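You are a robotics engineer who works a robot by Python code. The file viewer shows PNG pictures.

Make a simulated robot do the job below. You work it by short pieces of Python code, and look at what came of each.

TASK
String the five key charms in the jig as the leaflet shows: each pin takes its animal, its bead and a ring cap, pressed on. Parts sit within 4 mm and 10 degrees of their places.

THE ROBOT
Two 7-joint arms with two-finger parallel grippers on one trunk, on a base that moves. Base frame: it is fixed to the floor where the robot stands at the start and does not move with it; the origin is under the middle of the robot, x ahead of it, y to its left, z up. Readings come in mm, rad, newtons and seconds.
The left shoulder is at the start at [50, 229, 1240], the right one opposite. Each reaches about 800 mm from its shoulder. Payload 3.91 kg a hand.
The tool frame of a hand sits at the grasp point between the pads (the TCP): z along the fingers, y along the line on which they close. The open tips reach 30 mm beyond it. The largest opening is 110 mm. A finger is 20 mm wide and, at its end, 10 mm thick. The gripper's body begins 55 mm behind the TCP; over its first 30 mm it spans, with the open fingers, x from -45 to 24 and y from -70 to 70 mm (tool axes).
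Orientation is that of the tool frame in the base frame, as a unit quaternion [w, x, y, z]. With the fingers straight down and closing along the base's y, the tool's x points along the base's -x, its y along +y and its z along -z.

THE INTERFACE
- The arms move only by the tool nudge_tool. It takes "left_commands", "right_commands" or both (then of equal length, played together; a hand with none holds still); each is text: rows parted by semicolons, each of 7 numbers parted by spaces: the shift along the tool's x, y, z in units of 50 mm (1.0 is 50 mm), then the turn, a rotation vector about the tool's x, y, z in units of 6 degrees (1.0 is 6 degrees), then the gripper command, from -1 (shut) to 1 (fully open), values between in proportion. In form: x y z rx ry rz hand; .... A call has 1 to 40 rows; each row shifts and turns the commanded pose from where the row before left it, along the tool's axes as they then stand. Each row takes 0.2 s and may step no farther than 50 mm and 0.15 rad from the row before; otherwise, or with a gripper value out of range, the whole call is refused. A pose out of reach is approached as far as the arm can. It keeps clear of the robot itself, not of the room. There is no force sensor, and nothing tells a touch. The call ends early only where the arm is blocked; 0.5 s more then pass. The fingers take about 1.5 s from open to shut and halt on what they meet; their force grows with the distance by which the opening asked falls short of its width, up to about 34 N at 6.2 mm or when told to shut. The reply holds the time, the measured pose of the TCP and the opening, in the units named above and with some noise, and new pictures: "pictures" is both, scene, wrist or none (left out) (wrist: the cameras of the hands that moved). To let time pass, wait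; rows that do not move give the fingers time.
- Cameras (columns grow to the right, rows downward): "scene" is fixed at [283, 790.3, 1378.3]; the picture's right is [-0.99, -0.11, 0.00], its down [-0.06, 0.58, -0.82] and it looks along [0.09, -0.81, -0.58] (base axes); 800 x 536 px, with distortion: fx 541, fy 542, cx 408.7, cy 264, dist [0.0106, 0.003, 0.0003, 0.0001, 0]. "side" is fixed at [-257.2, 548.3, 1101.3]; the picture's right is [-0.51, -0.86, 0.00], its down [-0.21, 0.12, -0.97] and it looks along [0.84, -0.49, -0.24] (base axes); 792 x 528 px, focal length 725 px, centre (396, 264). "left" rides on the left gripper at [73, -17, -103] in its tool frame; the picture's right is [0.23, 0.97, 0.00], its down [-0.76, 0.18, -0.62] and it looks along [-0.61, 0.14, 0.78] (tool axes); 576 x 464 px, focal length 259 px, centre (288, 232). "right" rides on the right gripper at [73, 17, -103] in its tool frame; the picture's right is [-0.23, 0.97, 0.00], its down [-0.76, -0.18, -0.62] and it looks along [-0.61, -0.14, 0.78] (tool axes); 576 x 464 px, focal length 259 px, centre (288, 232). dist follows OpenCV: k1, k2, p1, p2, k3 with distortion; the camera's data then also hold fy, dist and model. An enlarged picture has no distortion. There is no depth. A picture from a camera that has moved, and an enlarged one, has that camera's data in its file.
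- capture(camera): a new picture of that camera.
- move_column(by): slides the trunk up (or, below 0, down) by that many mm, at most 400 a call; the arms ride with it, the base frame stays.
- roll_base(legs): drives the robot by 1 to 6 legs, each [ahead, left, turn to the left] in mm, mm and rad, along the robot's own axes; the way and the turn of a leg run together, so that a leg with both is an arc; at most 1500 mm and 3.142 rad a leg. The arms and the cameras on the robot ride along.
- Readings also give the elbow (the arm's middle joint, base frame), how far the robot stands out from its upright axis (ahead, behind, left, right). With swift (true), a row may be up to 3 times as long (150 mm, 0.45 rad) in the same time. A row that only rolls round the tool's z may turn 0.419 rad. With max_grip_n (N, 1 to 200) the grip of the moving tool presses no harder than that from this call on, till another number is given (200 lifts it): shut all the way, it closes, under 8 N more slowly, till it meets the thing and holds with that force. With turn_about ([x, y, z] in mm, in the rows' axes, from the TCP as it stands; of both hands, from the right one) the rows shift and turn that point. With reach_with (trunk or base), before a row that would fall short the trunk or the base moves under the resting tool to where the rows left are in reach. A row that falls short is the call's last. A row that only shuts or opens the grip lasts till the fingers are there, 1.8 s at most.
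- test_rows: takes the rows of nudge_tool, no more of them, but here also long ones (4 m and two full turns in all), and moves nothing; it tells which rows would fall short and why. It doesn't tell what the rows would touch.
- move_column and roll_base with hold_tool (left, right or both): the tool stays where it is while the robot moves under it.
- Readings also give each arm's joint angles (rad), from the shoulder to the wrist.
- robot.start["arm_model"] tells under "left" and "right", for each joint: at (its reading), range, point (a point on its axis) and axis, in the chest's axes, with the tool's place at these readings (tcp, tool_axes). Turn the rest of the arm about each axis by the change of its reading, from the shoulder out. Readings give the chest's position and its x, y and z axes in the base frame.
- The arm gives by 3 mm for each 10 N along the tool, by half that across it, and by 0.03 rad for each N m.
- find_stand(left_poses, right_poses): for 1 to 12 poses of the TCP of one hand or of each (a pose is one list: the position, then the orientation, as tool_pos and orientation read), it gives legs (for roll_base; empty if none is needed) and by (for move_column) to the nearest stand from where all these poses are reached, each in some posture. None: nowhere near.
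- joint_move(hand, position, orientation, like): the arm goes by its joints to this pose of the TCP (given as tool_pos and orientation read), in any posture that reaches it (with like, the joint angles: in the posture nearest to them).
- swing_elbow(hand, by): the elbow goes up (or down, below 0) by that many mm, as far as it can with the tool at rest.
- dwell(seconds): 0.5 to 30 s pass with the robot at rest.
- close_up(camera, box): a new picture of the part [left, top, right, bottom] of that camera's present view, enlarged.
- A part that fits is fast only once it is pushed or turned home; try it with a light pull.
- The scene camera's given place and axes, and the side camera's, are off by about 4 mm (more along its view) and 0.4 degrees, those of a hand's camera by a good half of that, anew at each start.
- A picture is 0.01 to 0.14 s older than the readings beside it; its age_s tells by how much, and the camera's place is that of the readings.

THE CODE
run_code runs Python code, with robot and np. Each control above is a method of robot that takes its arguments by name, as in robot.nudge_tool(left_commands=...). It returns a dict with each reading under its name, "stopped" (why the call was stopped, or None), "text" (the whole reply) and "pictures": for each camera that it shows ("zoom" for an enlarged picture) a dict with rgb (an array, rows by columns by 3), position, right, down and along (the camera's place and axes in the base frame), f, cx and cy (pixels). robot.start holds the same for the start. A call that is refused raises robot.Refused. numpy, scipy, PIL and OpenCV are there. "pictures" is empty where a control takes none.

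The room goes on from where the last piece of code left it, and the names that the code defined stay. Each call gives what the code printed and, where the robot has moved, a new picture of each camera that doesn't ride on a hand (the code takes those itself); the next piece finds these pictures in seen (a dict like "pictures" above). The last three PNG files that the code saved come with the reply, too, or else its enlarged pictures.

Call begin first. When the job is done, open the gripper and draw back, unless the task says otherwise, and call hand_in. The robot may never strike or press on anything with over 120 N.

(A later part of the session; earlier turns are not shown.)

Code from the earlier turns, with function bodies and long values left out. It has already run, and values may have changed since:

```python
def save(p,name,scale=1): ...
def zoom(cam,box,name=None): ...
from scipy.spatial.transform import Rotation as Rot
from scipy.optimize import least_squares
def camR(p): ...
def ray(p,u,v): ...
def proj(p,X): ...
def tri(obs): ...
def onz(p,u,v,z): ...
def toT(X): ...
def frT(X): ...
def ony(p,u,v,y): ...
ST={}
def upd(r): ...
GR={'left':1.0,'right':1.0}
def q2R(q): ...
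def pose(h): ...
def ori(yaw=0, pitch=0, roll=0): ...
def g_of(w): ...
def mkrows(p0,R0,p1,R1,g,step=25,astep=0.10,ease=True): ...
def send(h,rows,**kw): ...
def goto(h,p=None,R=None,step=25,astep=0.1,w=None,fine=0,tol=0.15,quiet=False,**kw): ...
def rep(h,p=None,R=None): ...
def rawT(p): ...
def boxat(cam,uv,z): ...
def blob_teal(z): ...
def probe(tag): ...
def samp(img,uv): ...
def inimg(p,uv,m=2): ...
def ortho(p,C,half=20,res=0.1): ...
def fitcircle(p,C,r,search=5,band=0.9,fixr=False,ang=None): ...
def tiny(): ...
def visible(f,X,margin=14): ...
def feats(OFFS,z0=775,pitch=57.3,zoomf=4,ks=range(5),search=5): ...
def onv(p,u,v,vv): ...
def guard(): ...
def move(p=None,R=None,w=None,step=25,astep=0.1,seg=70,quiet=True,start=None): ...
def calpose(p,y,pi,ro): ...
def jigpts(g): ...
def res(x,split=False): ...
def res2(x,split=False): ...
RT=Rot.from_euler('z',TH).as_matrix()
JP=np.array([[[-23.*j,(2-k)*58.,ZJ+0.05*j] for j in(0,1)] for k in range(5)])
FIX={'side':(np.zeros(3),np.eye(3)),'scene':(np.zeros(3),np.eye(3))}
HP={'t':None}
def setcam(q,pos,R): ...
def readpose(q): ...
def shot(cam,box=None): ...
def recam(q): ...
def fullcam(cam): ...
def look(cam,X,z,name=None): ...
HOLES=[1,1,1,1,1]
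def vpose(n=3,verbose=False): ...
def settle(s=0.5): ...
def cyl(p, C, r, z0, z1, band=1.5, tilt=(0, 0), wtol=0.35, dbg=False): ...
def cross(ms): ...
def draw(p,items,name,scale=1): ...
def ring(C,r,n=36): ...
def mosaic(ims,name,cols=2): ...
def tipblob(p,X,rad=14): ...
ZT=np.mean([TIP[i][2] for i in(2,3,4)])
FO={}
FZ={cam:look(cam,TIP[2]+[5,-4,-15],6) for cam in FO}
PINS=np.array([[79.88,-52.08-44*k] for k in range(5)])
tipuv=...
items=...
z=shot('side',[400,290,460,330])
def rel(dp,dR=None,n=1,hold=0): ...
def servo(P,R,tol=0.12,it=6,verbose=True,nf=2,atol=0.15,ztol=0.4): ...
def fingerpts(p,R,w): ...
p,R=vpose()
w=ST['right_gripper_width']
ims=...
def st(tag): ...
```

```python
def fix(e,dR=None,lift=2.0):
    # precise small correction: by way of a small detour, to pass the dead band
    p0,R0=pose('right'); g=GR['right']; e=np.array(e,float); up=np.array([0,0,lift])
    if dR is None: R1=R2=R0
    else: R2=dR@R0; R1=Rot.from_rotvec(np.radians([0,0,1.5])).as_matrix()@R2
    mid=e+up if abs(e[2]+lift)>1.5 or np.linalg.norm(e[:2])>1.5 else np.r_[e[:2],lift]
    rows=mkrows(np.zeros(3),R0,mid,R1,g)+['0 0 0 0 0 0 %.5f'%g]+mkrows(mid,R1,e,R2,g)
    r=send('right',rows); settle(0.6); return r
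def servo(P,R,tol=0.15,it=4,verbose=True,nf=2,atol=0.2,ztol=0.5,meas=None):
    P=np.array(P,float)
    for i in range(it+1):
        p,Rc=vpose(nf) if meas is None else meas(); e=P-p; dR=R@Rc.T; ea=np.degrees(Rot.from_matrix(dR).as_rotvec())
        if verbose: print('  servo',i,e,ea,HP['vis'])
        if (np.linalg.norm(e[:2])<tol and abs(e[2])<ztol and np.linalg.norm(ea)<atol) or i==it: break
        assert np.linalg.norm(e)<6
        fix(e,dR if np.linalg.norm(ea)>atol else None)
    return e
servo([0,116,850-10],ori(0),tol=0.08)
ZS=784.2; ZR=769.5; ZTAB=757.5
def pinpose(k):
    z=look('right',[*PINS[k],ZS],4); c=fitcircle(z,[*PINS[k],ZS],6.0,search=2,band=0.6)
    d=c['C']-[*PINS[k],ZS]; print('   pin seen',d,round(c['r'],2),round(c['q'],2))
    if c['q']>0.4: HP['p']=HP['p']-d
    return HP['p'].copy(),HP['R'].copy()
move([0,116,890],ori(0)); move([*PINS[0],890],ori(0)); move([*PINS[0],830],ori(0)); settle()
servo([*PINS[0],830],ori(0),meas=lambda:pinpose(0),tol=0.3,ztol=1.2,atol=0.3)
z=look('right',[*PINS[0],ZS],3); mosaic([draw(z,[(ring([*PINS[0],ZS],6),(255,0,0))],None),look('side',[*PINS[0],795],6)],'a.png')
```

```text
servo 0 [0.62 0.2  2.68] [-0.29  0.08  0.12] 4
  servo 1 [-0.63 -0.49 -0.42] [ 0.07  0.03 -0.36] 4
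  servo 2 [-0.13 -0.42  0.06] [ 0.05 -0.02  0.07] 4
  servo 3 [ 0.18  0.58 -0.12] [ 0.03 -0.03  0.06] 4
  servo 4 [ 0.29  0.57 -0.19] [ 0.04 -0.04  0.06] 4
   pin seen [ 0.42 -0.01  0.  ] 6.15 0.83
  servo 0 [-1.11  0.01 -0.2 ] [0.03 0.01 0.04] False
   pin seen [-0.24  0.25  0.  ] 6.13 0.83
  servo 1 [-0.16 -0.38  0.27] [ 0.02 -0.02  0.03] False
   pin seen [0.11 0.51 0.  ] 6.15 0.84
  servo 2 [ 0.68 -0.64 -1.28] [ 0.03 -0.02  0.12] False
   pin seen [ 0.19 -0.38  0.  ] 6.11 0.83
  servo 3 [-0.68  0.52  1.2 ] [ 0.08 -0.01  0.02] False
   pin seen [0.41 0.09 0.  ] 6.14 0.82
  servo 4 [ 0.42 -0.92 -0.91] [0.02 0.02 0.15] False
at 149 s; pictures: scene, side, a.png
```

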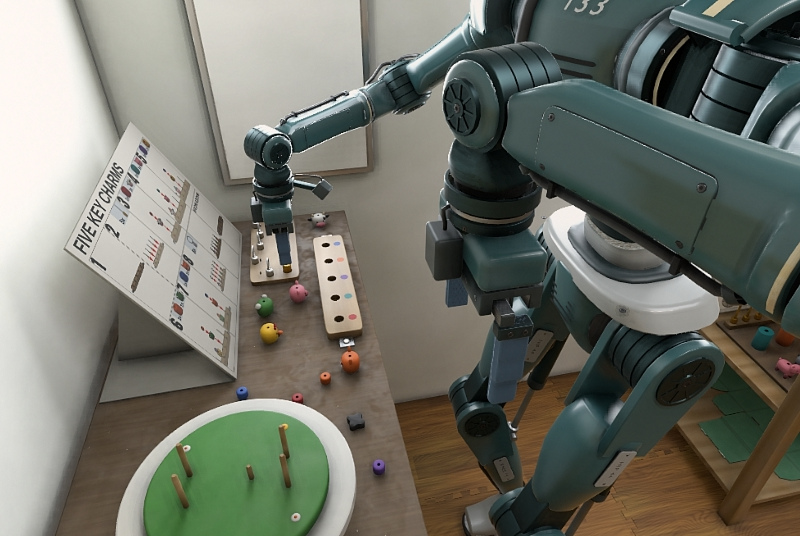

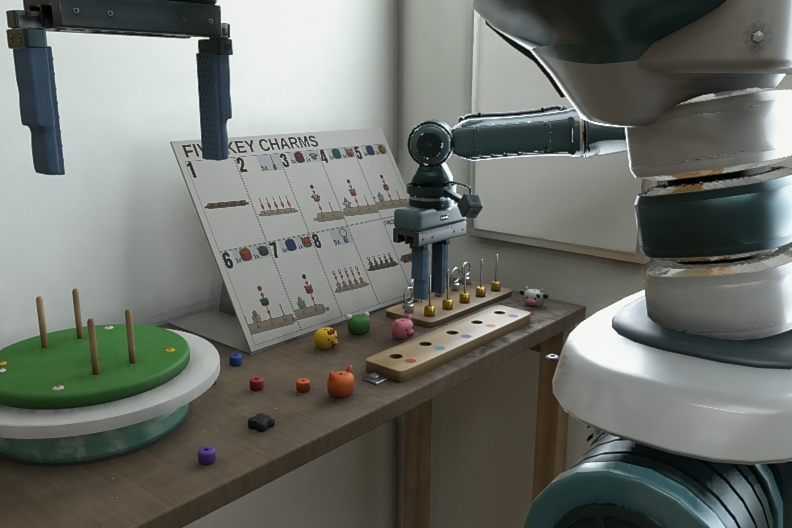

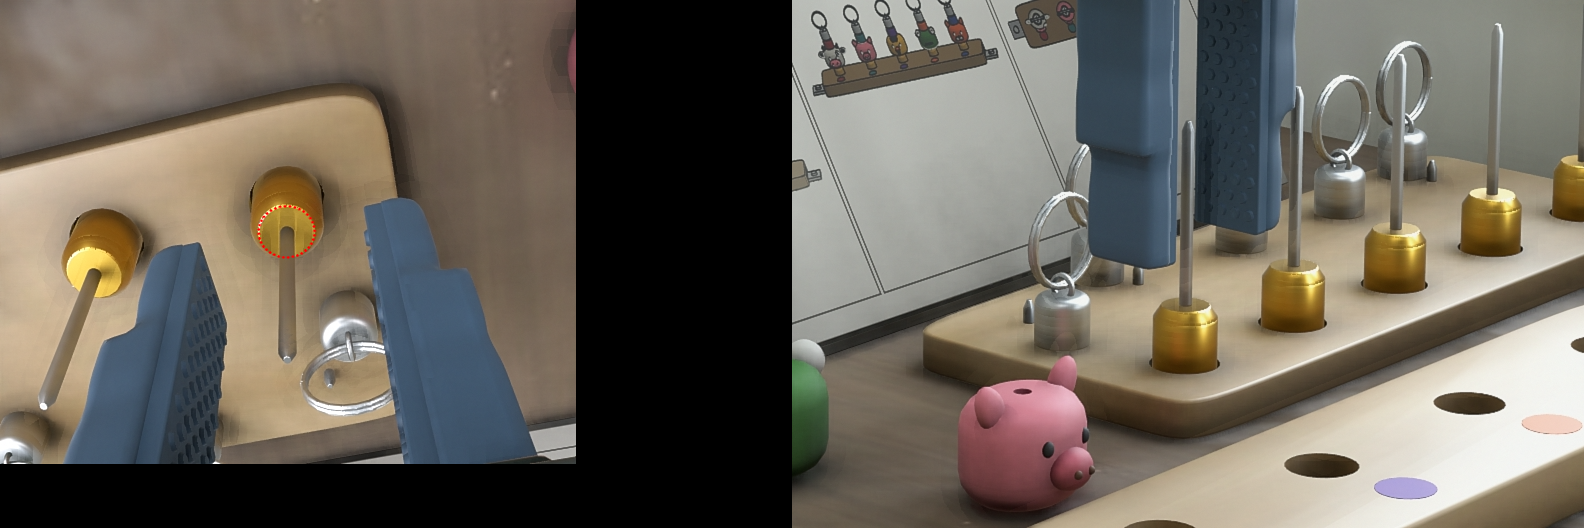

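```python
move([*PINS[0],880],ori(0)); move([0,58,880],ori(0)); move([0,58,845],ori(0)); settle()
rng=np.random.default_rng(1); LOG=[]; cum=np.zeros(3)
p,R=vpose(2); LOG.append((cum.copy(),p,R))
Rtool=pose('right')[1]
for i in range(36):
    tgt=rng.uniform(-1.5,1.5,3); d=tgt-cum; cum=tgt
    s_=ori(0).T@d/50
    send('right',['%.6f %.6f %.6f 0 0 0 %.5f'%(*s_,GR['right'])]+['0 0 0 0 0 0 %.5f'%GR['right']]*3)
    p,R=vpose(1) if False else vpose(2); LOG.append((cum.copy(),p,R))
import matplotlib; matplotlib.use('Agg'); import matplotlib.pyplot as plt
Cc=np.array([l[0] for l in LOG]);Pp=np.array([l[1] for l in LOG])
Pb=frT(Pp);Cb=Cc@RT.T
fig,ax=plt.subplots(2,3,figsize=(13,8))
for i in range(3): ax[0,i].plot(Cb[:,i],Pb[:,i],'.');ax[0,i].grid()
ax[1,0].plot(Pb[:,0],Pb[:,1],'.');ax[1,0].axis('equal');ax[1,0].grid()
ax[1,1].plot(Pp-Cc-(Pp-Cc).mean(0),'.-');ax[1,2].plot([np.degrees(Rot.from_matrix(l[2]@ori(0).T).as_rotvec()) for l in LOG],'.-')
fig.savefig('a.png',dpi=80)
```

```text
Traceback (most recent call last):
  File "code28", line 10, in <module>
    import matplotlib; matplotlib.use('Agg'); import matplotlib.pyplot as plt
    ^^^^^^^^^^^^^^^^^
ModuleNotFoundError: No module named 'matplotlib'
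at 187 s; pictures: scene, side, 699_zoom.png, 702_zoom.png, 703_zoom.png
```

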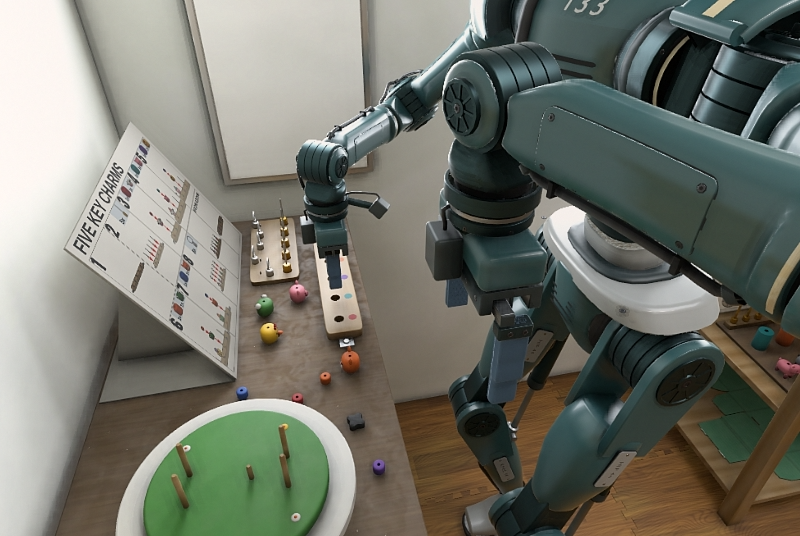

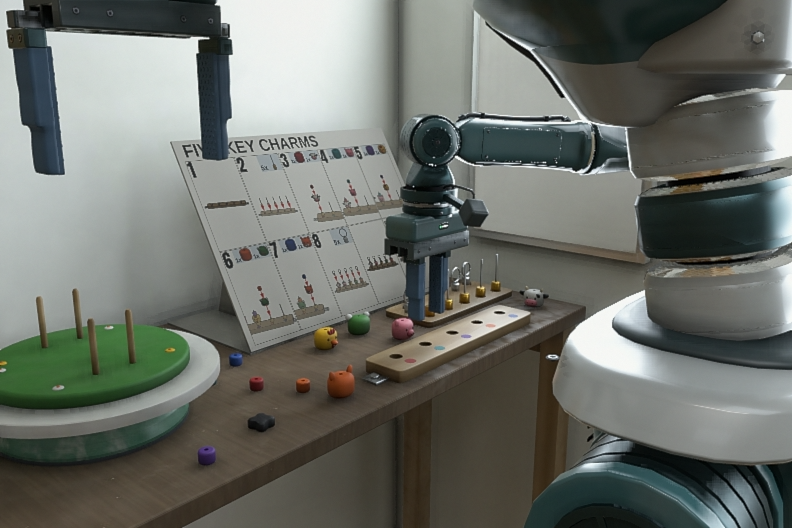

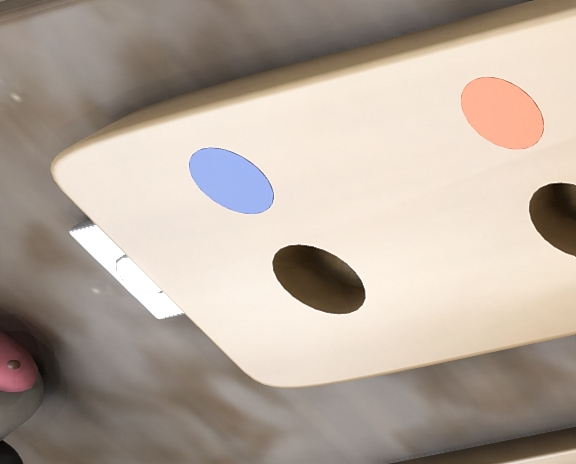

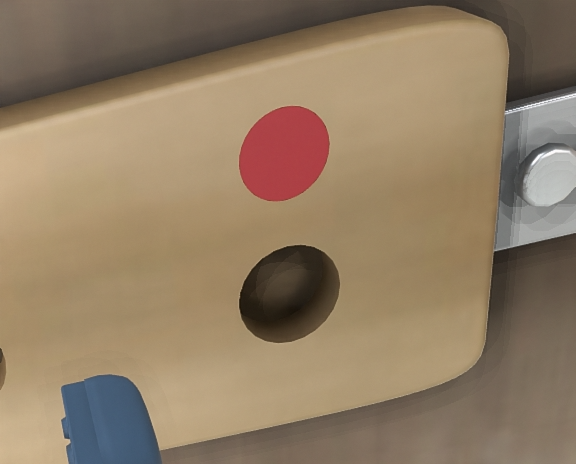

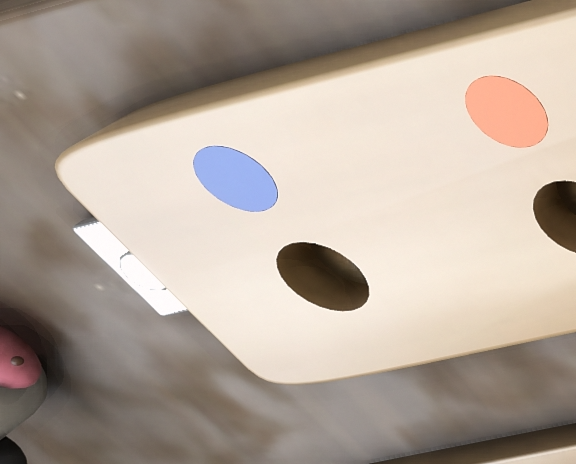

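```python
Cc=np.array([l[0] for l in LOG]);Pp=np.array([l[1] for l in LOG])
Pb=frT(Pp);Cb=Cc@RT.T
print(np.c_[Cb,Pb,Pb-Cb-(Pb-Cb).mean(0),[np.degrees(Rot.from_matrix(l[2]@ori(0).T).as_rotvec()) for l in LOG]]); tiny()
```

```text
[[  0.     0.     0.   486.72  65.09 844.96   1.35  -0.4   -0.69   0.42   0.2   -0.2 ]
 [ -0.4    1.29  -1.07 486.66  66.4  843.5    1.69  -0.38  -1.08   0.41   0.19  -0.2 ]
 [  1.46  -0.1   -0.23 486.77  65.38 844.49  -0.06  -0.    -0.93   0.39   0.21  -0.21]
 [  1.02   0.06   0.15 486.79  65.36 845.58   0.4   -0.19  -0.22   0.42   0.22  -0.2 ]
 [ -1.59   0.27   0.11 483.79  64.89 845.52   0.    -0.86  -0.24   0.4    0.24  -0.2 ]
 [ -0.76   0.66  -0.59 484.74  66.24 844.44   0.14   0.09  -0.62   0.38   0.19  -0.21]
 [  0.22  -1.08  -0.29 485.99  64.07 844.52   0.4   -0.34  -0.84   0.4    0.2   -0.21]
 [ -0.61  -0.96   0.75 484.85  64.41 845.46   0.1   -0.11  -0.94   0.42   0.21  -0.2 ]
 [ -0.61  -0.25   1.44 484.89  64.84 846.57   0.13  -0.39  -0.52   0.44   0.23  -0.19]
 [  1.1    1.08   0.12 486.7   67.25 845.46   0.23   0.68  -0.31   0.4    0.22  -0.2 ]
 [ -0.31  -1.18   1.41 485.44  64.3  847.03   0.38  -0.01  -0.03   0.4    0.19  -0.21]
 [  0.41  -1.08   0.37 485.55  64.46 845.95  -0.24   0.05  -0.07   0.4    0.23  -0.21]
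 [  0.68   0.59   1.25 486.25  66.68 847.02   0.21   0.61   0.12   0.41   0.21  -0.2 ]
 [ -1.34  -0.36  -0.12 483.93  65.36 845.99  -0.1    0.23   0.47   0.37   0.21  -0.21]
 [ -1.38  -0.02   1.06 484.94  65.54 847.41   0.95   0.07   0.7    0.37   0.27  -0.22]
 [  0.49  -0.59   1.02 485.93  65.58 847.59   0.07   0.69   0.92   0.45   0.23  -0.19]
 [  0.02   0.04   0.76 485.88  65.48 847.61   0.5   -0.04   1.2    0.47   0.22  -0.18]
 [ -1.31   0.57   0.55 483.66  66.38 846.45  -0.4    0.33   0.25   0.42   0.21  -0.19]
 [  1.11  -0.6    0.91 486.34  64.89 847.5   -0.14   0.     0.95   0.45   0.23  -0.2 ]
 [ -0.48  -1.49   1.07 484.41  63.79 847.51  -0.49  -0.22   0.8    0.44   0.22  -0.21]
 [  0.67   1.42  -0.08 485.18  67.   845.37  -0.85   0.09  -0.19   0.43   0.26  -0.2 ]
 [ -0.17  -1.62   0.44 484.43  64.78 845.47  -0.77   0.91  -0.62   0.42   0.23  -0.21]
 [  0.3    1.16  -0.65 485.09  66.92 845.35  -0.59   0.27   0.35   0.42   0.23  -0.2 ]
 [ -0.94   0.12   0.92 483.29  65.63 846.48  -1.14   0.02  -0.08   0.41   0.22  -0.21]
 [  1.65  -0.55  -0.05 486.43  65.03 845.33  -0.59   0.09  -0.26   0.41   0.24  -0.21]
 [  1.2    0.16   0.27 486.2   65.99 846.32  -0.36   0.34   0.41   0.38   0.19  -0.22]
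 [ -1.52   0.04   1.26 483.15  65.61 847.51  -0.7    0.08   0.61   0.43   0.16  -0.2 ]
 [  0.56   1.41   0.48 485.6   67.37 846.22  -0.32   0.47   0.1    0.41   0.24  -0.2 ]
 [ -0.98   0.52  -0.86 484.68  66.2  845.26   0.29   0.19   0.48   0.4    0.21  -0.21]
 [  1.36  -0.93   0.98 486.94  64.47 847.19   0.21  -0.1    0.56   0.4    0.23  -0.2 ]
 [ -0.83  -0.68  -0.55 484.93  64.15 845.35   0.4   -0.66   0.25   0.42   0.21  -0.2 ]
 [  0.85  -0.73  -0.31 485.98  64.19 845.29  -0.24  -0.56  -0.05   0.4    0.2   -0.21]
 [ -1.18  -1.15  -0.24 484.44  64.33 845.44   0.25  -0.01   0.03   0.4    0.17  -0.2 ]
 [ -1.25   0.    -0.36 484.38  65.24 845.41   0.26  -0.25   0.12   0.42   0.22  -0.2 ]
 [  0.49   0.65  -0.21 485.76  66.4  845.32  -0.11   0.26  -0.12   0.42   0.24  -0.19]
 [  0.92   0.73   0.93 485.91  65.82 845.9   -0.38  -0.4   -0.68   0.41   0.23  -0.21]
 [ -0.49  -0.03  -0.91 484.41  64.88 844.91  -0.47  -0.58   0.18   0.45   0.21  -0.19]]
at 187 s; pictures: t.png
```

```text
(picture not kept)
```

```python
def stepb(db,hold=3):
    d=RT.T@np.array(db,float); s_=pose('right')[1].T@d/50
    send('right',['%.6f %.6f %.6f 0 0 0 %.5f'%(*s_,GR['right'])]+['0 0 0 0 0 0 %.5f'%GR['right']]*hold)
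    p,R=vpose(1 if False else 2); return frT(p)
cum=np.zeros(3); b0=frT(vpose(2)[0])
for db,n in(([0.3,0,0],14),([-0.3,0,0],14),([0,0,0],3),([3,0,0],1),([-3,0,0],1),([3.5,0,0],1),([-3.5,0,0],1),([3.5,0,0],1),([-3.5,0,0],1),([10.5,0,0],1),([-10.25,0,0],1),([10.5,0,0],1),([-10.25,0,0],1),([10.5,0,0],1),([-10.25,0,0],1)):
    for i in range(n):
        cum+=db; b=stepb(db); print('%.2f'%cum[0],b-b0,np.array(ST['right_tool_pos'])-b0,ST['chest position'])
tiny()
```

```text
0.30 [-0.08  1.05 -0.17] [ 0.09 -0.09 -0.11] [73.7, 123.9, 1238.7]
0.60 [-0.08  1.07 -0.15] [ 0.09  0.01 -0.11] [73.7, 123.9, 1238.7]
0.90 [ 0.97  1.1  -0.04] [0.79 1.81 0.09] [73.7, 123.9, 1238.7]
1.20 [ 0.92  1.12 -0.06] [0.79 1.81 0.09] [73.7, 123.9, 1238.7]
1.50 [ 1.92  1.21 -0.01] [-0.11  0.51 -0.21] [73.7, 123.9, 1238.7]
1.80 [ 1.86  1.22 -0.03] [-0.11  0.51 -0.21] [73.7, 123.9, 1238.7]
2.10 [ 1.88  1.16 -0.02] [-0.11  0.51 -0.21] [73.7, 123.9, 1238.7]
2.40 [ 2.9   1.3  -0.02] [ 2.69  1.51 -0.41] [73.7, 123.9, 1238.7]
2.70 [ 3.01  0.37 -0.09] [2.09 0.31 0.29] [73.7, 123.9, 1238.7]
3.00 [ 3.03  0.38 -0.09] [2.09 0.31 0.29] [73.7, 123.9, 1238.7]
3.30 [ 4.09  0.52 -0.04] [4.69 1.11 0.29] [73.7, 123.9, 1238.7]
3.60 [ 4.04  0.5  -0.07] [4.59 1.11 0.29] [73.7, 123.9, 1238.7]
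3.90 [4.01 0.39 0.01] [4.59 1.01 0.29] [73.7, 123.9, 1238.7]
4.20 [5.08 0.43 0.13] [4.09 0.21 0.69] [73.7, 123.9, 1238.7]
3.90 [ 3.97  0.52 -0.06] [3.99 1.01 0.09] [73.7, 123.9, 1238.7]
3.60 [ 4.08  0.47 -0.05] [4.09 0.91 0.09] [73.7, 123.9, 1238.7]
3.30 [ 4.05  0.54 -0.07] [3.99 1.01 0.09] [73.7, 123.9, 1238.7]
3.00 [ 2.88  1.5  -0.13] [2.69 1.91 0.29] [73.7, 123.9, 1238.7]
2.70 [ 2.91  1.49 -0.12] [2.69 1.91 0.29] [73.7, 123.9, 1238.7]
2.40 [ 2.93  1.37 -0.02] [2.69 1.81 0.29] [73.7, 123.9, 1238.7]
2.10 [ 2.92  1.39 -0.02] [2.69 1.91 0.29] [73.7, 123.9, 1238.7]
1.80 [ 2.92  1.41 -0.03] [2.69 1.91 0.29] [73.7, 123.9, 1238.7]
1.50 [2.04 0.16 0.01] [1.89 1.41 0.39] [73.7, 123.9, 1238.7]
1.20 [2.06 0.31 0.  ] [1.79 1.51 0.39] [73.7, 123.9, 1238.7]
0.90 [ 2.03  0.33 -0.05] [1.79 1.51 0.39] [73.7, 123.9, 1238.7]
0.60 [ 1.02  0.2  -0.04] [ 1.19  0.91 -0.11] [73.7, 123.9, 1238.7]
0.30 [ 1.07  0.1  -1.12] [ 0.89  0.91 -1.11] [73.7, 123.9, 1238.7]
0.00 [ 0.94  0.21 -0.17] [-0.01 -0.09  0.59] [73.7, 123.9, 1238.7]
0.00 [ 0.88  0.32 -0.21] [-0.01  0.01  0.59] [73.7, 123.9, 1238.7]
0.00 [ 0.89  0.3  -0.21] [-0.01 -0.09  0.59] [73.7, 123.9, 1238.7]
0.00 [ 0.9   0.27 -0.2 ] [-0.01 -0.09  0.59] [73.7, 123.9, 1238.7]
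3.00 [ 3.35  0.38 -0.25] [ 2.69 -0.79 -0.51] [73.7, 123.9, 1238.7]
0.00 [ 0.92  0.33 -0.26] [ 0.99  1.81 -1.21] [73.7, 123.9, 1238.7]
3.50 [ 3.85  0.6  -0.15] [ 4.09  0.11 -0.71] [73.7, 123.9, 1238.7]
0.00 [-0.04  0.31  0.01] [-0.71  1.31 -0.61] [73.7, 123.9, 1238.7]
3.50 [ 3.48  0.59 -0.23] [2.99 0.31 1.19] [73.7, 123.9, 1238.7]
0.00 [ 0.5   0.2  -0.17] [0.49 0.51 1.49] [73.7, 123.9, 1238.7]
10.50 [11.29  0.98  0.12] [11.39  0.61  0.69] [73.8, 123.9, 1238.7]
0.25 [1.51 0.62 0.  ] [ 1.39 -0.09  0.69] [73.7, 123.9, 1238.7]
10.75 [11.2   0.71 -0.03] [11.29  1.91  0.09] [73.8, 123.9, 1238.7]
0.50 [1.75 0.88 0.11] [2.09 1.21 0.09] [73.7, 123.9, 1238.7]
11.00 [12.23  1.23  0.14] [11.89  1.61 -0.51] [73.7, 123.9, 1238.7]
0.75 [1.59 1.   0.12] [ 1.69  1.41 -0.01] [73.7, 123.9, 1238.7]
at 226 s; pictures: scene, side, t.png
```

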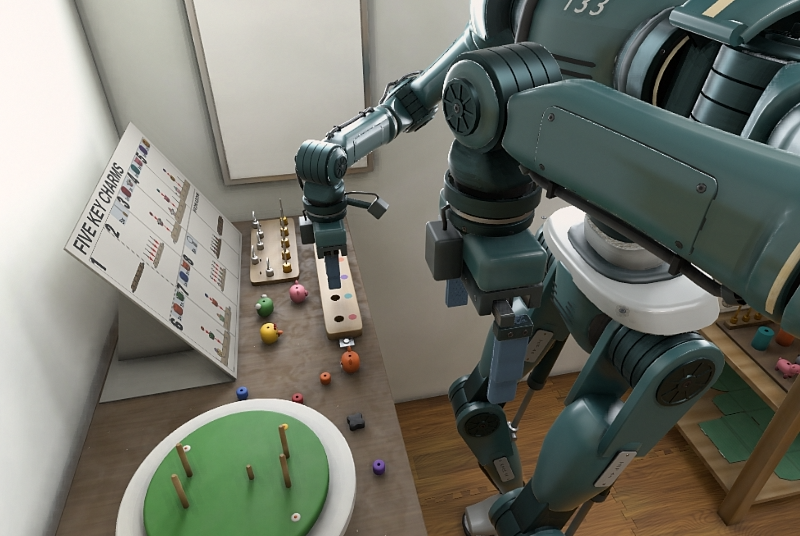

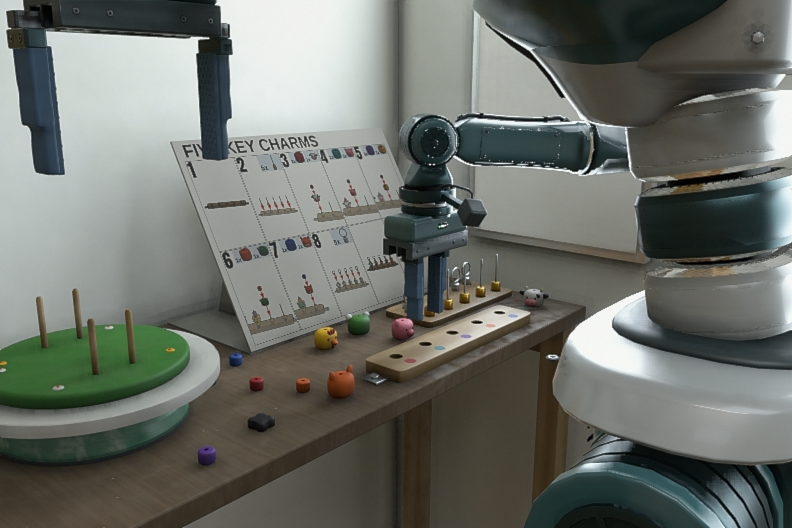

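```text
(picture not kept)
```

```python
def nudge(d,hold=3,step=25,dR=None):
    R0=pose('right')[1]; g=GR['right']
    return send('right',mkrows(np.zeros(3),R0,np.array(d,float),R0 if dR is None else dR@R0,g,step)+['0 0 0 0 0 0 %.5f'%g]*hold)
def grip(w,force=None,hold=2):
    GR['right']=g_of(w); kw={} if force is None else dict(max_grip_n=force)
    r=send('right',['0 0 0 0 0 0 %.5f'%GR['right']]*(1+hold),**kw); return ST['right_gripper_width']
def level(R,meas=None):
    for i in range(3):
        if meas: p,Rc=meas()
        else: shot('right',[0,0,96,77]); Rc=HP['R']
        dR=R@Rc.T; ea=np.degrees(Rot.from_matrix(dR).as_rotvec())
        if np.abs(ea).max()<0.33: break
        nudge([0,0,0],dR=dR)
    return ea
def near(P,meas,tol=(0.6,0.5,0.7),it=6,gain=0.8,verbose=True):
    P=np.array(P,float)
    for i in range(it+1):
        e=P-meas()
        if verbose: print('  near',i,e)
        if (np.abs(e)<tol).all() or i==it: break
        assert np.linalg.norm(e)<7
        nudge(np.where(np.abs(e)>1.2,e,e*gain))
    return e
def pinpose(k):
    z=look('right',[*PINS[k],ZS],4); c=fitcircle(z,[*PINS[k],ZS],6.13,search=2,band=0.6)
    d=c['C']-[*PINS[k],ZS]
    if c['q']>0.4: HP['p']=HP['p']-d
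    else: print('   pin not seen well',d,c['q'])
    return HP['p'].copy()
move([0,58,885],ori(0)); move([*PINS[0],885],ori(0)); print(level(ori(0))); move([*PINS[0],825],ori(0)); settle(); print(level(ori(0)))
near([*PINS[0],825],lambda:pinpose(0))
nudge([0,0,803.5-825],step=8); near([*PINS[0],803.5],lambda:pinpose(0),tol=(0.8,0.45,0.8))
ims=[look('right',[*PINS[0],ZS],3),look('side',[*PINS[0],790],6)]
print(grip(0,15,5)); settle()
ims+=[look('right',[*PINS[0],ZS],3),look('side',[*PINS[0],790],6)]; rep('right')
mosaic(ims,'a.png')
```

```text
[0.19 0.01 0.19]
[0.19 0.1  0.19]
  near 0 [1.92 0.84 0.37]
  near 1 [-0.47  0.57  0.49]
  near 2 [-0.59 -0.64 -0.88]
  near 3 [-0.61 -0.62  0.19]
  near 4 [-0.37  0.29  0.35]
  near 0 [ 0.88 -0.18 -0.26]
  near 1 [-0.67  0.43  0.97]
  near 2 [-0.9   0.11  0.97]
  near 3 [ 0.62 -0.07 -0.67]
14.6
right T[ 79.08 -51.07 804.  ] w=14.6 elbow[-183. -188. 1052.] t=240
at 240 s; pictures: scene, side, a.png
```

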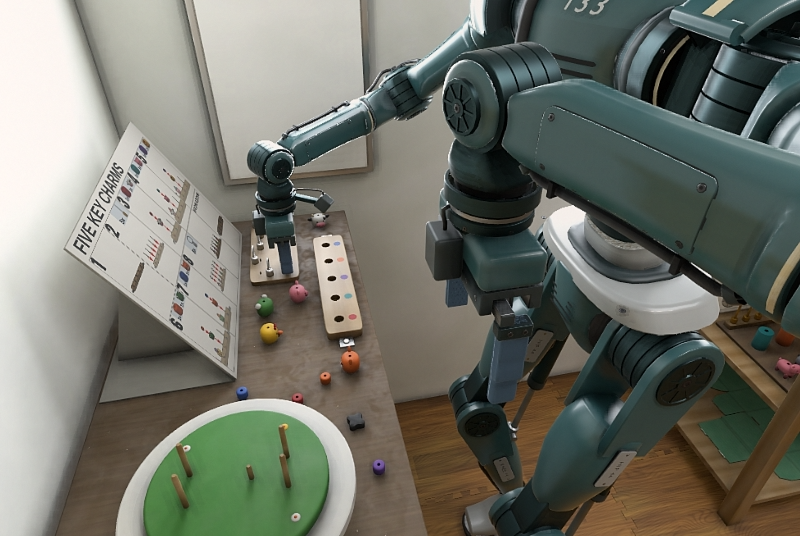

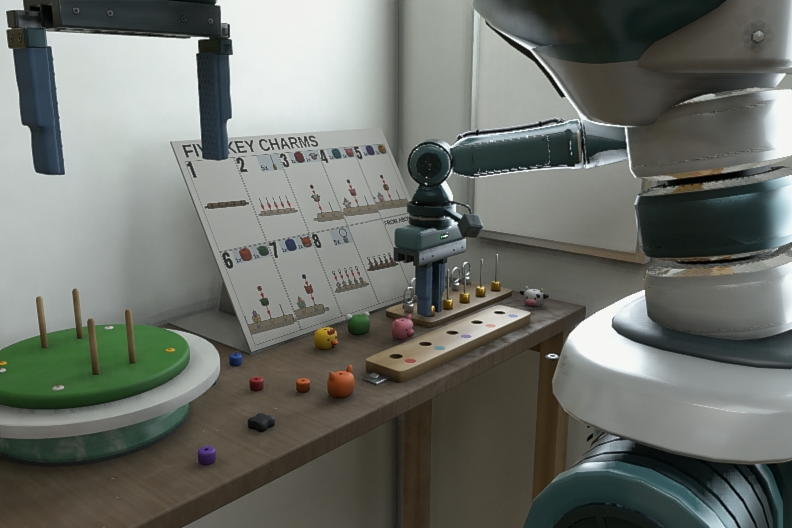

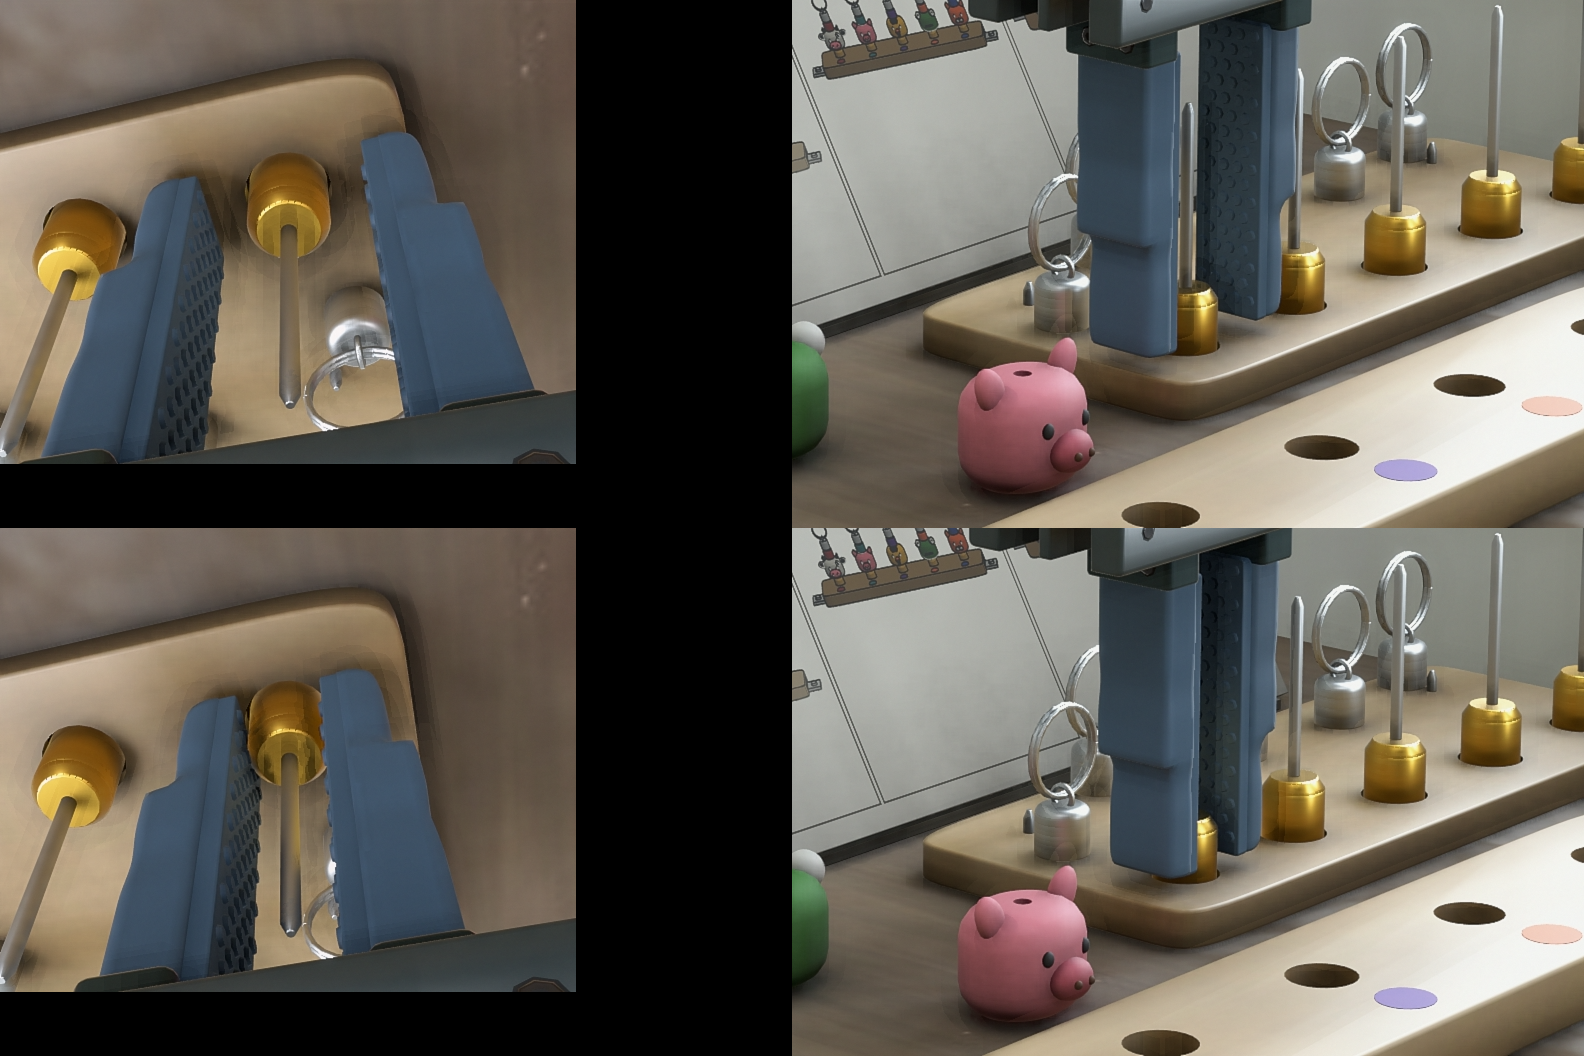

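```python
Z0=look('right',[*PINS[0],ZS+10],4); PG=(HP['p'].copy(),HP['R'].copy())
nudge([0,0,15],step=3,hold=0); move([*PINS[0],890],ori(0),step=15); move([0,116,890],ori(0)); move([0,116,835],ori(0),step=15); settle()
print(level(ori(0),lambda:vpose(2))); p,R=vpose(3,True); rep('right')
mosaic([look('right',p+[0,0,-25],4),look('side',p+[0,0,-35],6),look('scene',p+[0,0,-35],6),look('side',[*PINS[0],780],6)],'a.png')
```

```text
[-0.15  0.01  0.25]
vpose n 5 p [  1.2  116.09 834.62] d [ 0.    0.01 -0.05] rms 0.003
right T[  0.15 116.58 833.8 ] w=14.6 elbow[-169. -131. 1013.] t=249
at 249 s; pictures: scene, side, a.png
```

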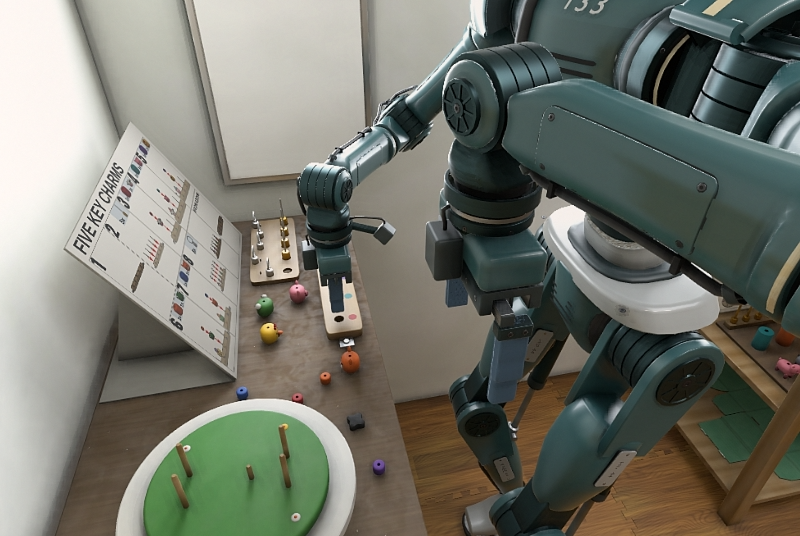

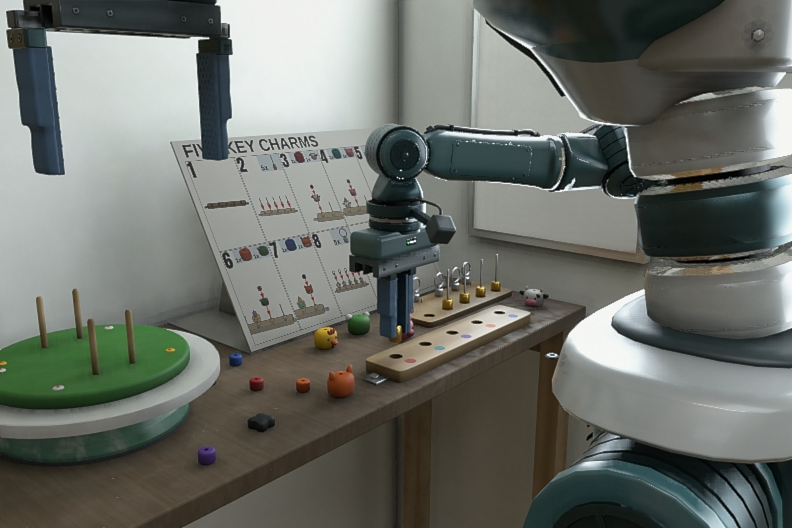

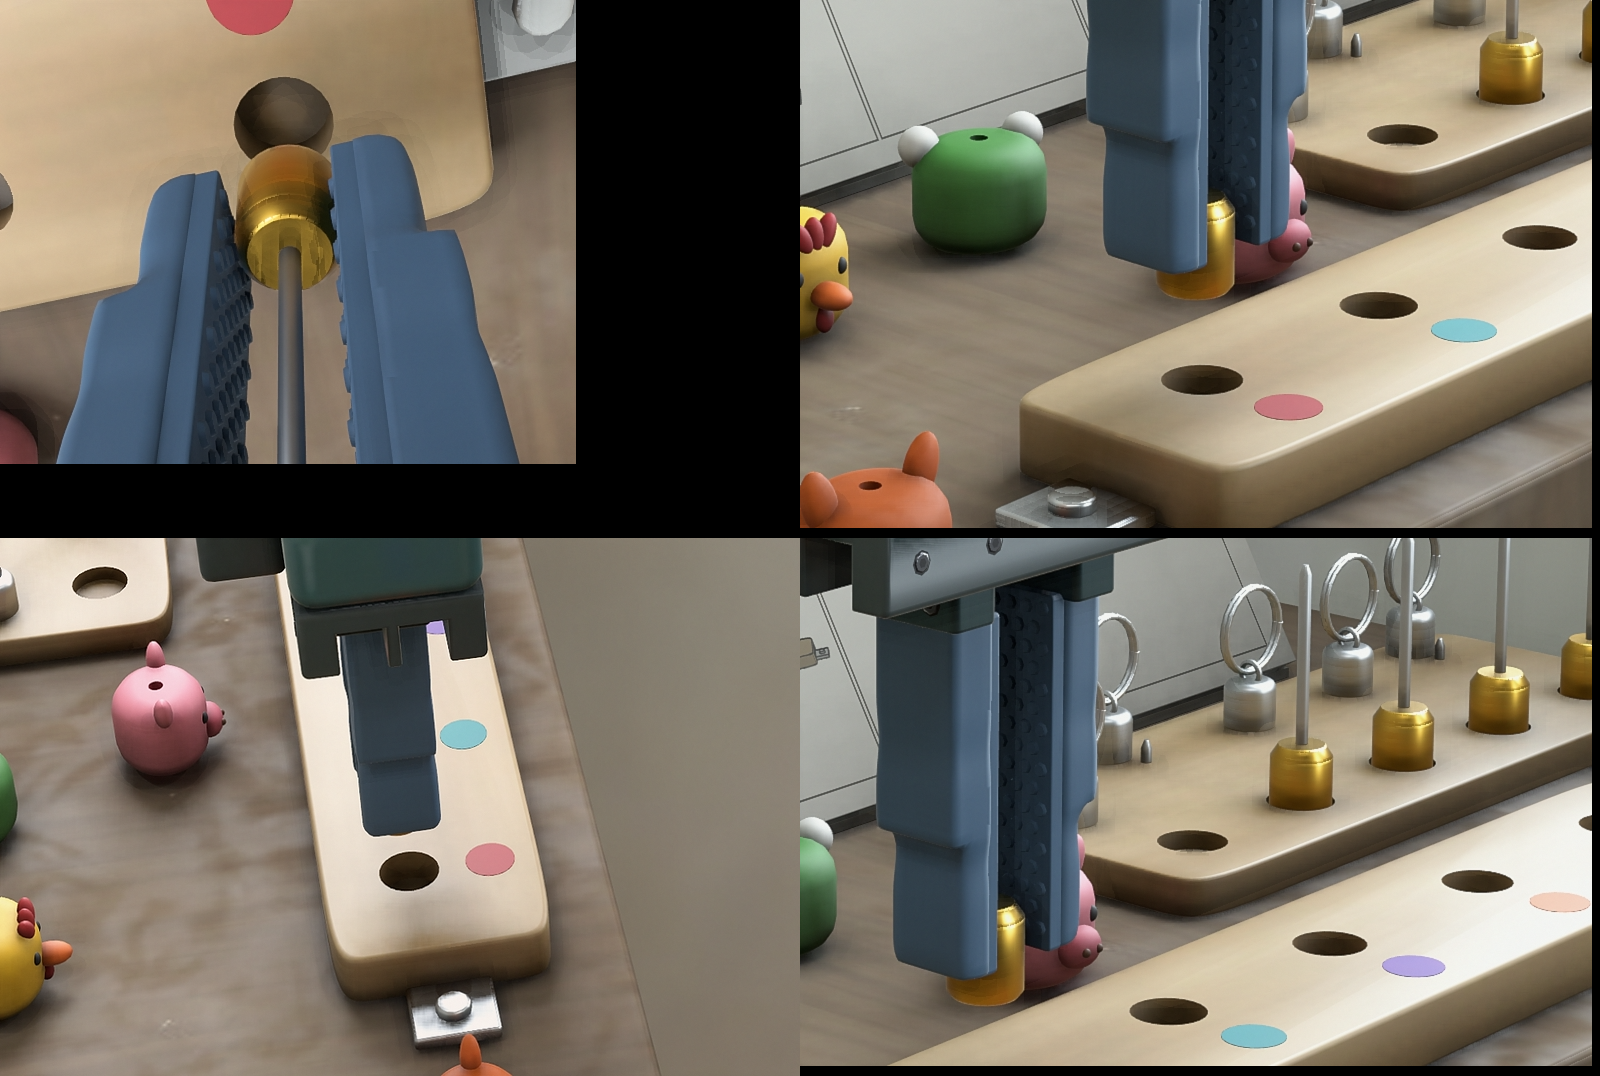

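```python
def heldpin(zsh,verbose=True):
    # zsh: tool z of the shoulder. returns the foot's centre in the tool frame, and the lean
    p,R=HP['p'],HP['R']; S=p+R@[0,0,zsh]
    z=look('right',S+[0,0,12],3.5); c=fitcircle(z,S,6.13,search=2.5,band=0.6)
    tb=tipblob(z,c['C']+[0,0,46.7],rad=18); T_=onz(z,*tb[0],S[2]+46.7) if tb else None
    zs=look('side',S+[0,0,-12],6); m=cyl(zs,c['C'],7.95,S[2]-17.5,S[2]-14,band=2)
    if verbose: print('  shoulder',c['C'],round(c['r'],2),round(c['q'],2),'tip',T_,'side off',round(m['off'],2),'hw',round(m['hw'],2),'s',round(m['s']),m['n'])
    return c,T_,m,z,zs
zsh=PG[0][2]-ZS; print(zsh)
c,T_,m,z,zs=heldpin(zsh)
S=c['C']
zz=look('side',S+[0,0,-15],14)
mosaic([draw(z,[(ring(S,6.13),(255,0,0)),(T_ if T_ is not None else S,(0,255,0))],None),draw(zz,[(ring(S,6.13),(255,0,0)),(ring(S-[0,0,20],7.95),(0,255,0))],None)],'a.png')
```

```text
19.791532167024116
  shoulder [  1.81 116.27 814.83] 6.05 0.77 tip [  0.63 115.91 861.53] side off -0.05 hw 8.07 s 21 [0.76 0.65]
at 249 s; pictures: a.png
```

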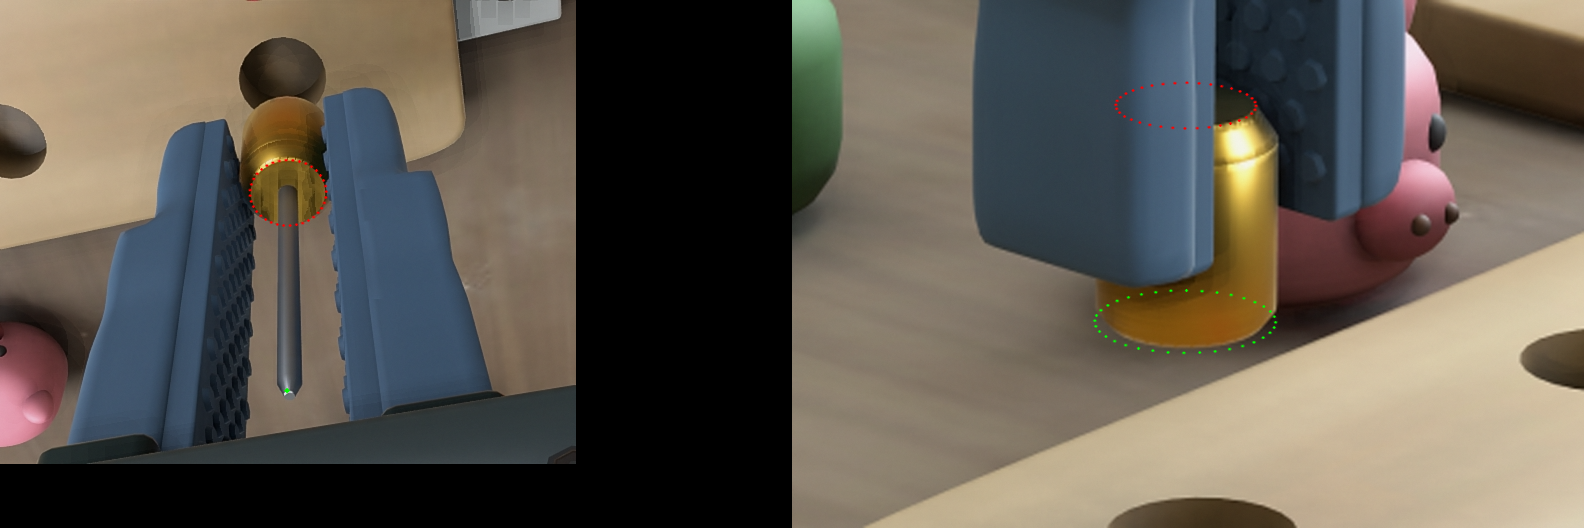

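```python
FT=(np.array([1.78,116.25,S[2]-20])-HP['p'])@HP['R']; print(FT)
def footpos():
    p,R=vpose(2); return p+R@FT
HOLES[0]=0
k=0; H=JP[k,0]
nudge(H+[0,0,3]-footpos(),step=8)
near(H+[0,0,2.5],footpos,tol=(0.35,0.35,0.9),it=10)
for i in range(3):
    e=H-footpos(); nudge([0,0,-3 if i<2 else max(-4,e[2]-7.2)],step=1.5); print('foot',footpos()-H)
p=HP['p']; c,T_,m,z,zs=heldpin(zsh); mosaic([z,look('side',H+[0,0,10],8)],'a.png')
```

```text
[-0.56  0.07 39.79]
  near 0 [ 0.39 -0.68 -1.12]
  near 1 [ 0.37 -0.66  0.13]
  near 2 [-0.45  0.53 -0.81]
  near 3 [ 0.29 -0.66  0.42]
  near 4 [-0.66 -0.45 -0.95]
  near 5 [-0.43  0.5   0.25]
  near 6 [ 0.34 -0.63  0.23]
  near 7 [0.44 0.37 0.5 ]
  near 8 [0.38 0.39 0.49]
  near 9 [-0.61  0.57 -0.69]
  near 10 [ 0.22 -0.74  0.45]
foot [-0.11  0.49 -0.53]
foot [-0.04  0.24 -3.07]
foot [ 0.39  0.42 -8.08]
  shoulder [  0.37 116.48 787.42] 6.03 0.72 tip [ -0.71 116.23 834.12] side off -1.83 hw 8.15 s 3 [0.76 0.65]
at 263 s; pictures: scene, side, a.png
```

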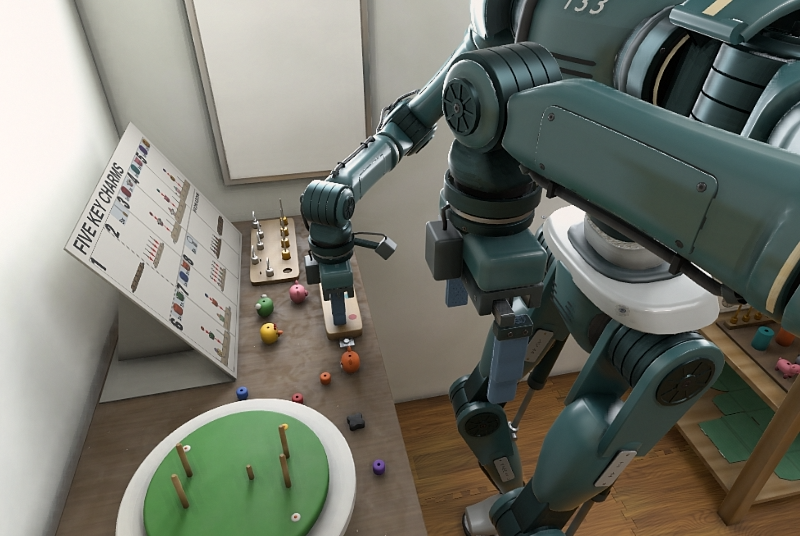

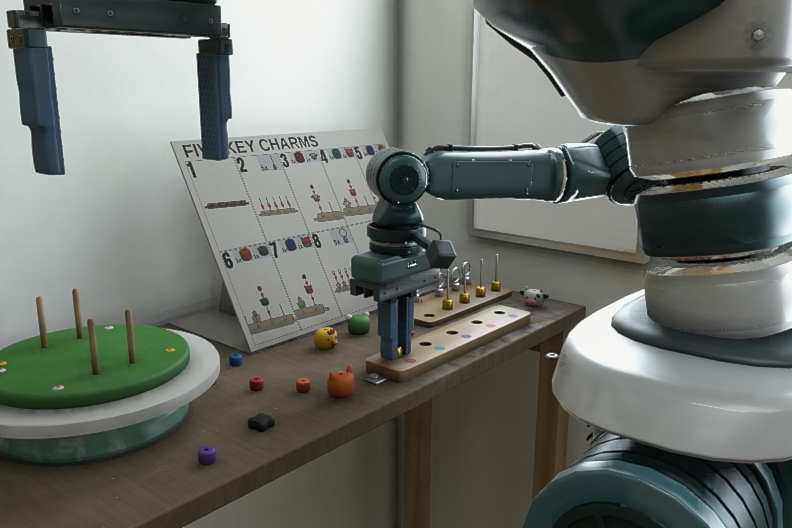

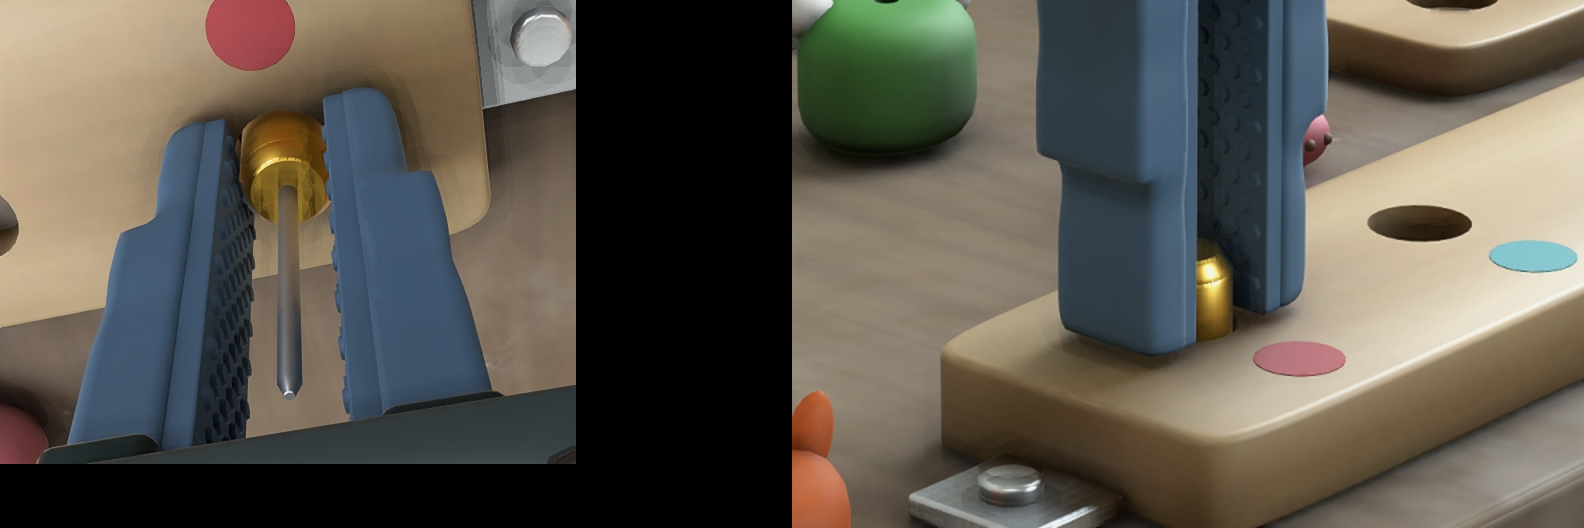

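```python
print(grip(26,hold=3)); settle()
nudge([0,0,15],step=4,hold=0); move([0,116,875],ori(0),step=15); move([-5,70,875],ori(0)); settle(); vpose(3,True)
def pinstate(k,zs0=786.,show=None):
    H=JP[k,0]; a=look('side',H+[0,0,32],6); b=look('scene',H+[0,0,32],6); c=look('right',H+[0,0,32],3.5)
    out=[]
    for za,zb in((zs0+4,zs0+14),(zs0+30,zs0+41)):
        ms=[cyl(q,H,1.55,za,zb,band=2.5,wtol=0.2) for q in(a,b,c)]
        x,r=cross(ms); out.append(x); print('  stem z',(za+zb)/2,x-H[:2],'res',r,[m and round(m['s']) for m in ms])
    return a,b,c,out
a,b,c,out=pinstate(0)
H=JP[0,0]
mosaic([draw(q,[(ring(H+[0,0,10],6.1),(255,0,0)),(H+[0,0,56.7],(0,255,0))],None) for q in(a,b,c)],'a.png')
```

```text
25.9
vpose n 5 p [ -3.83  69.13 876.57] d [ 0.47  0.03 -0.18] rms 0.005
  stem z 795.0 [0.21 0.49] res [-0.  0.  0.] [53, 117, 25]
  stem z 821.5 [0.18 0.46] res [ 0.02 -0.02 -0.01] [50, 56, 38]
at 269 s; pictures: scene, side, a.png
```

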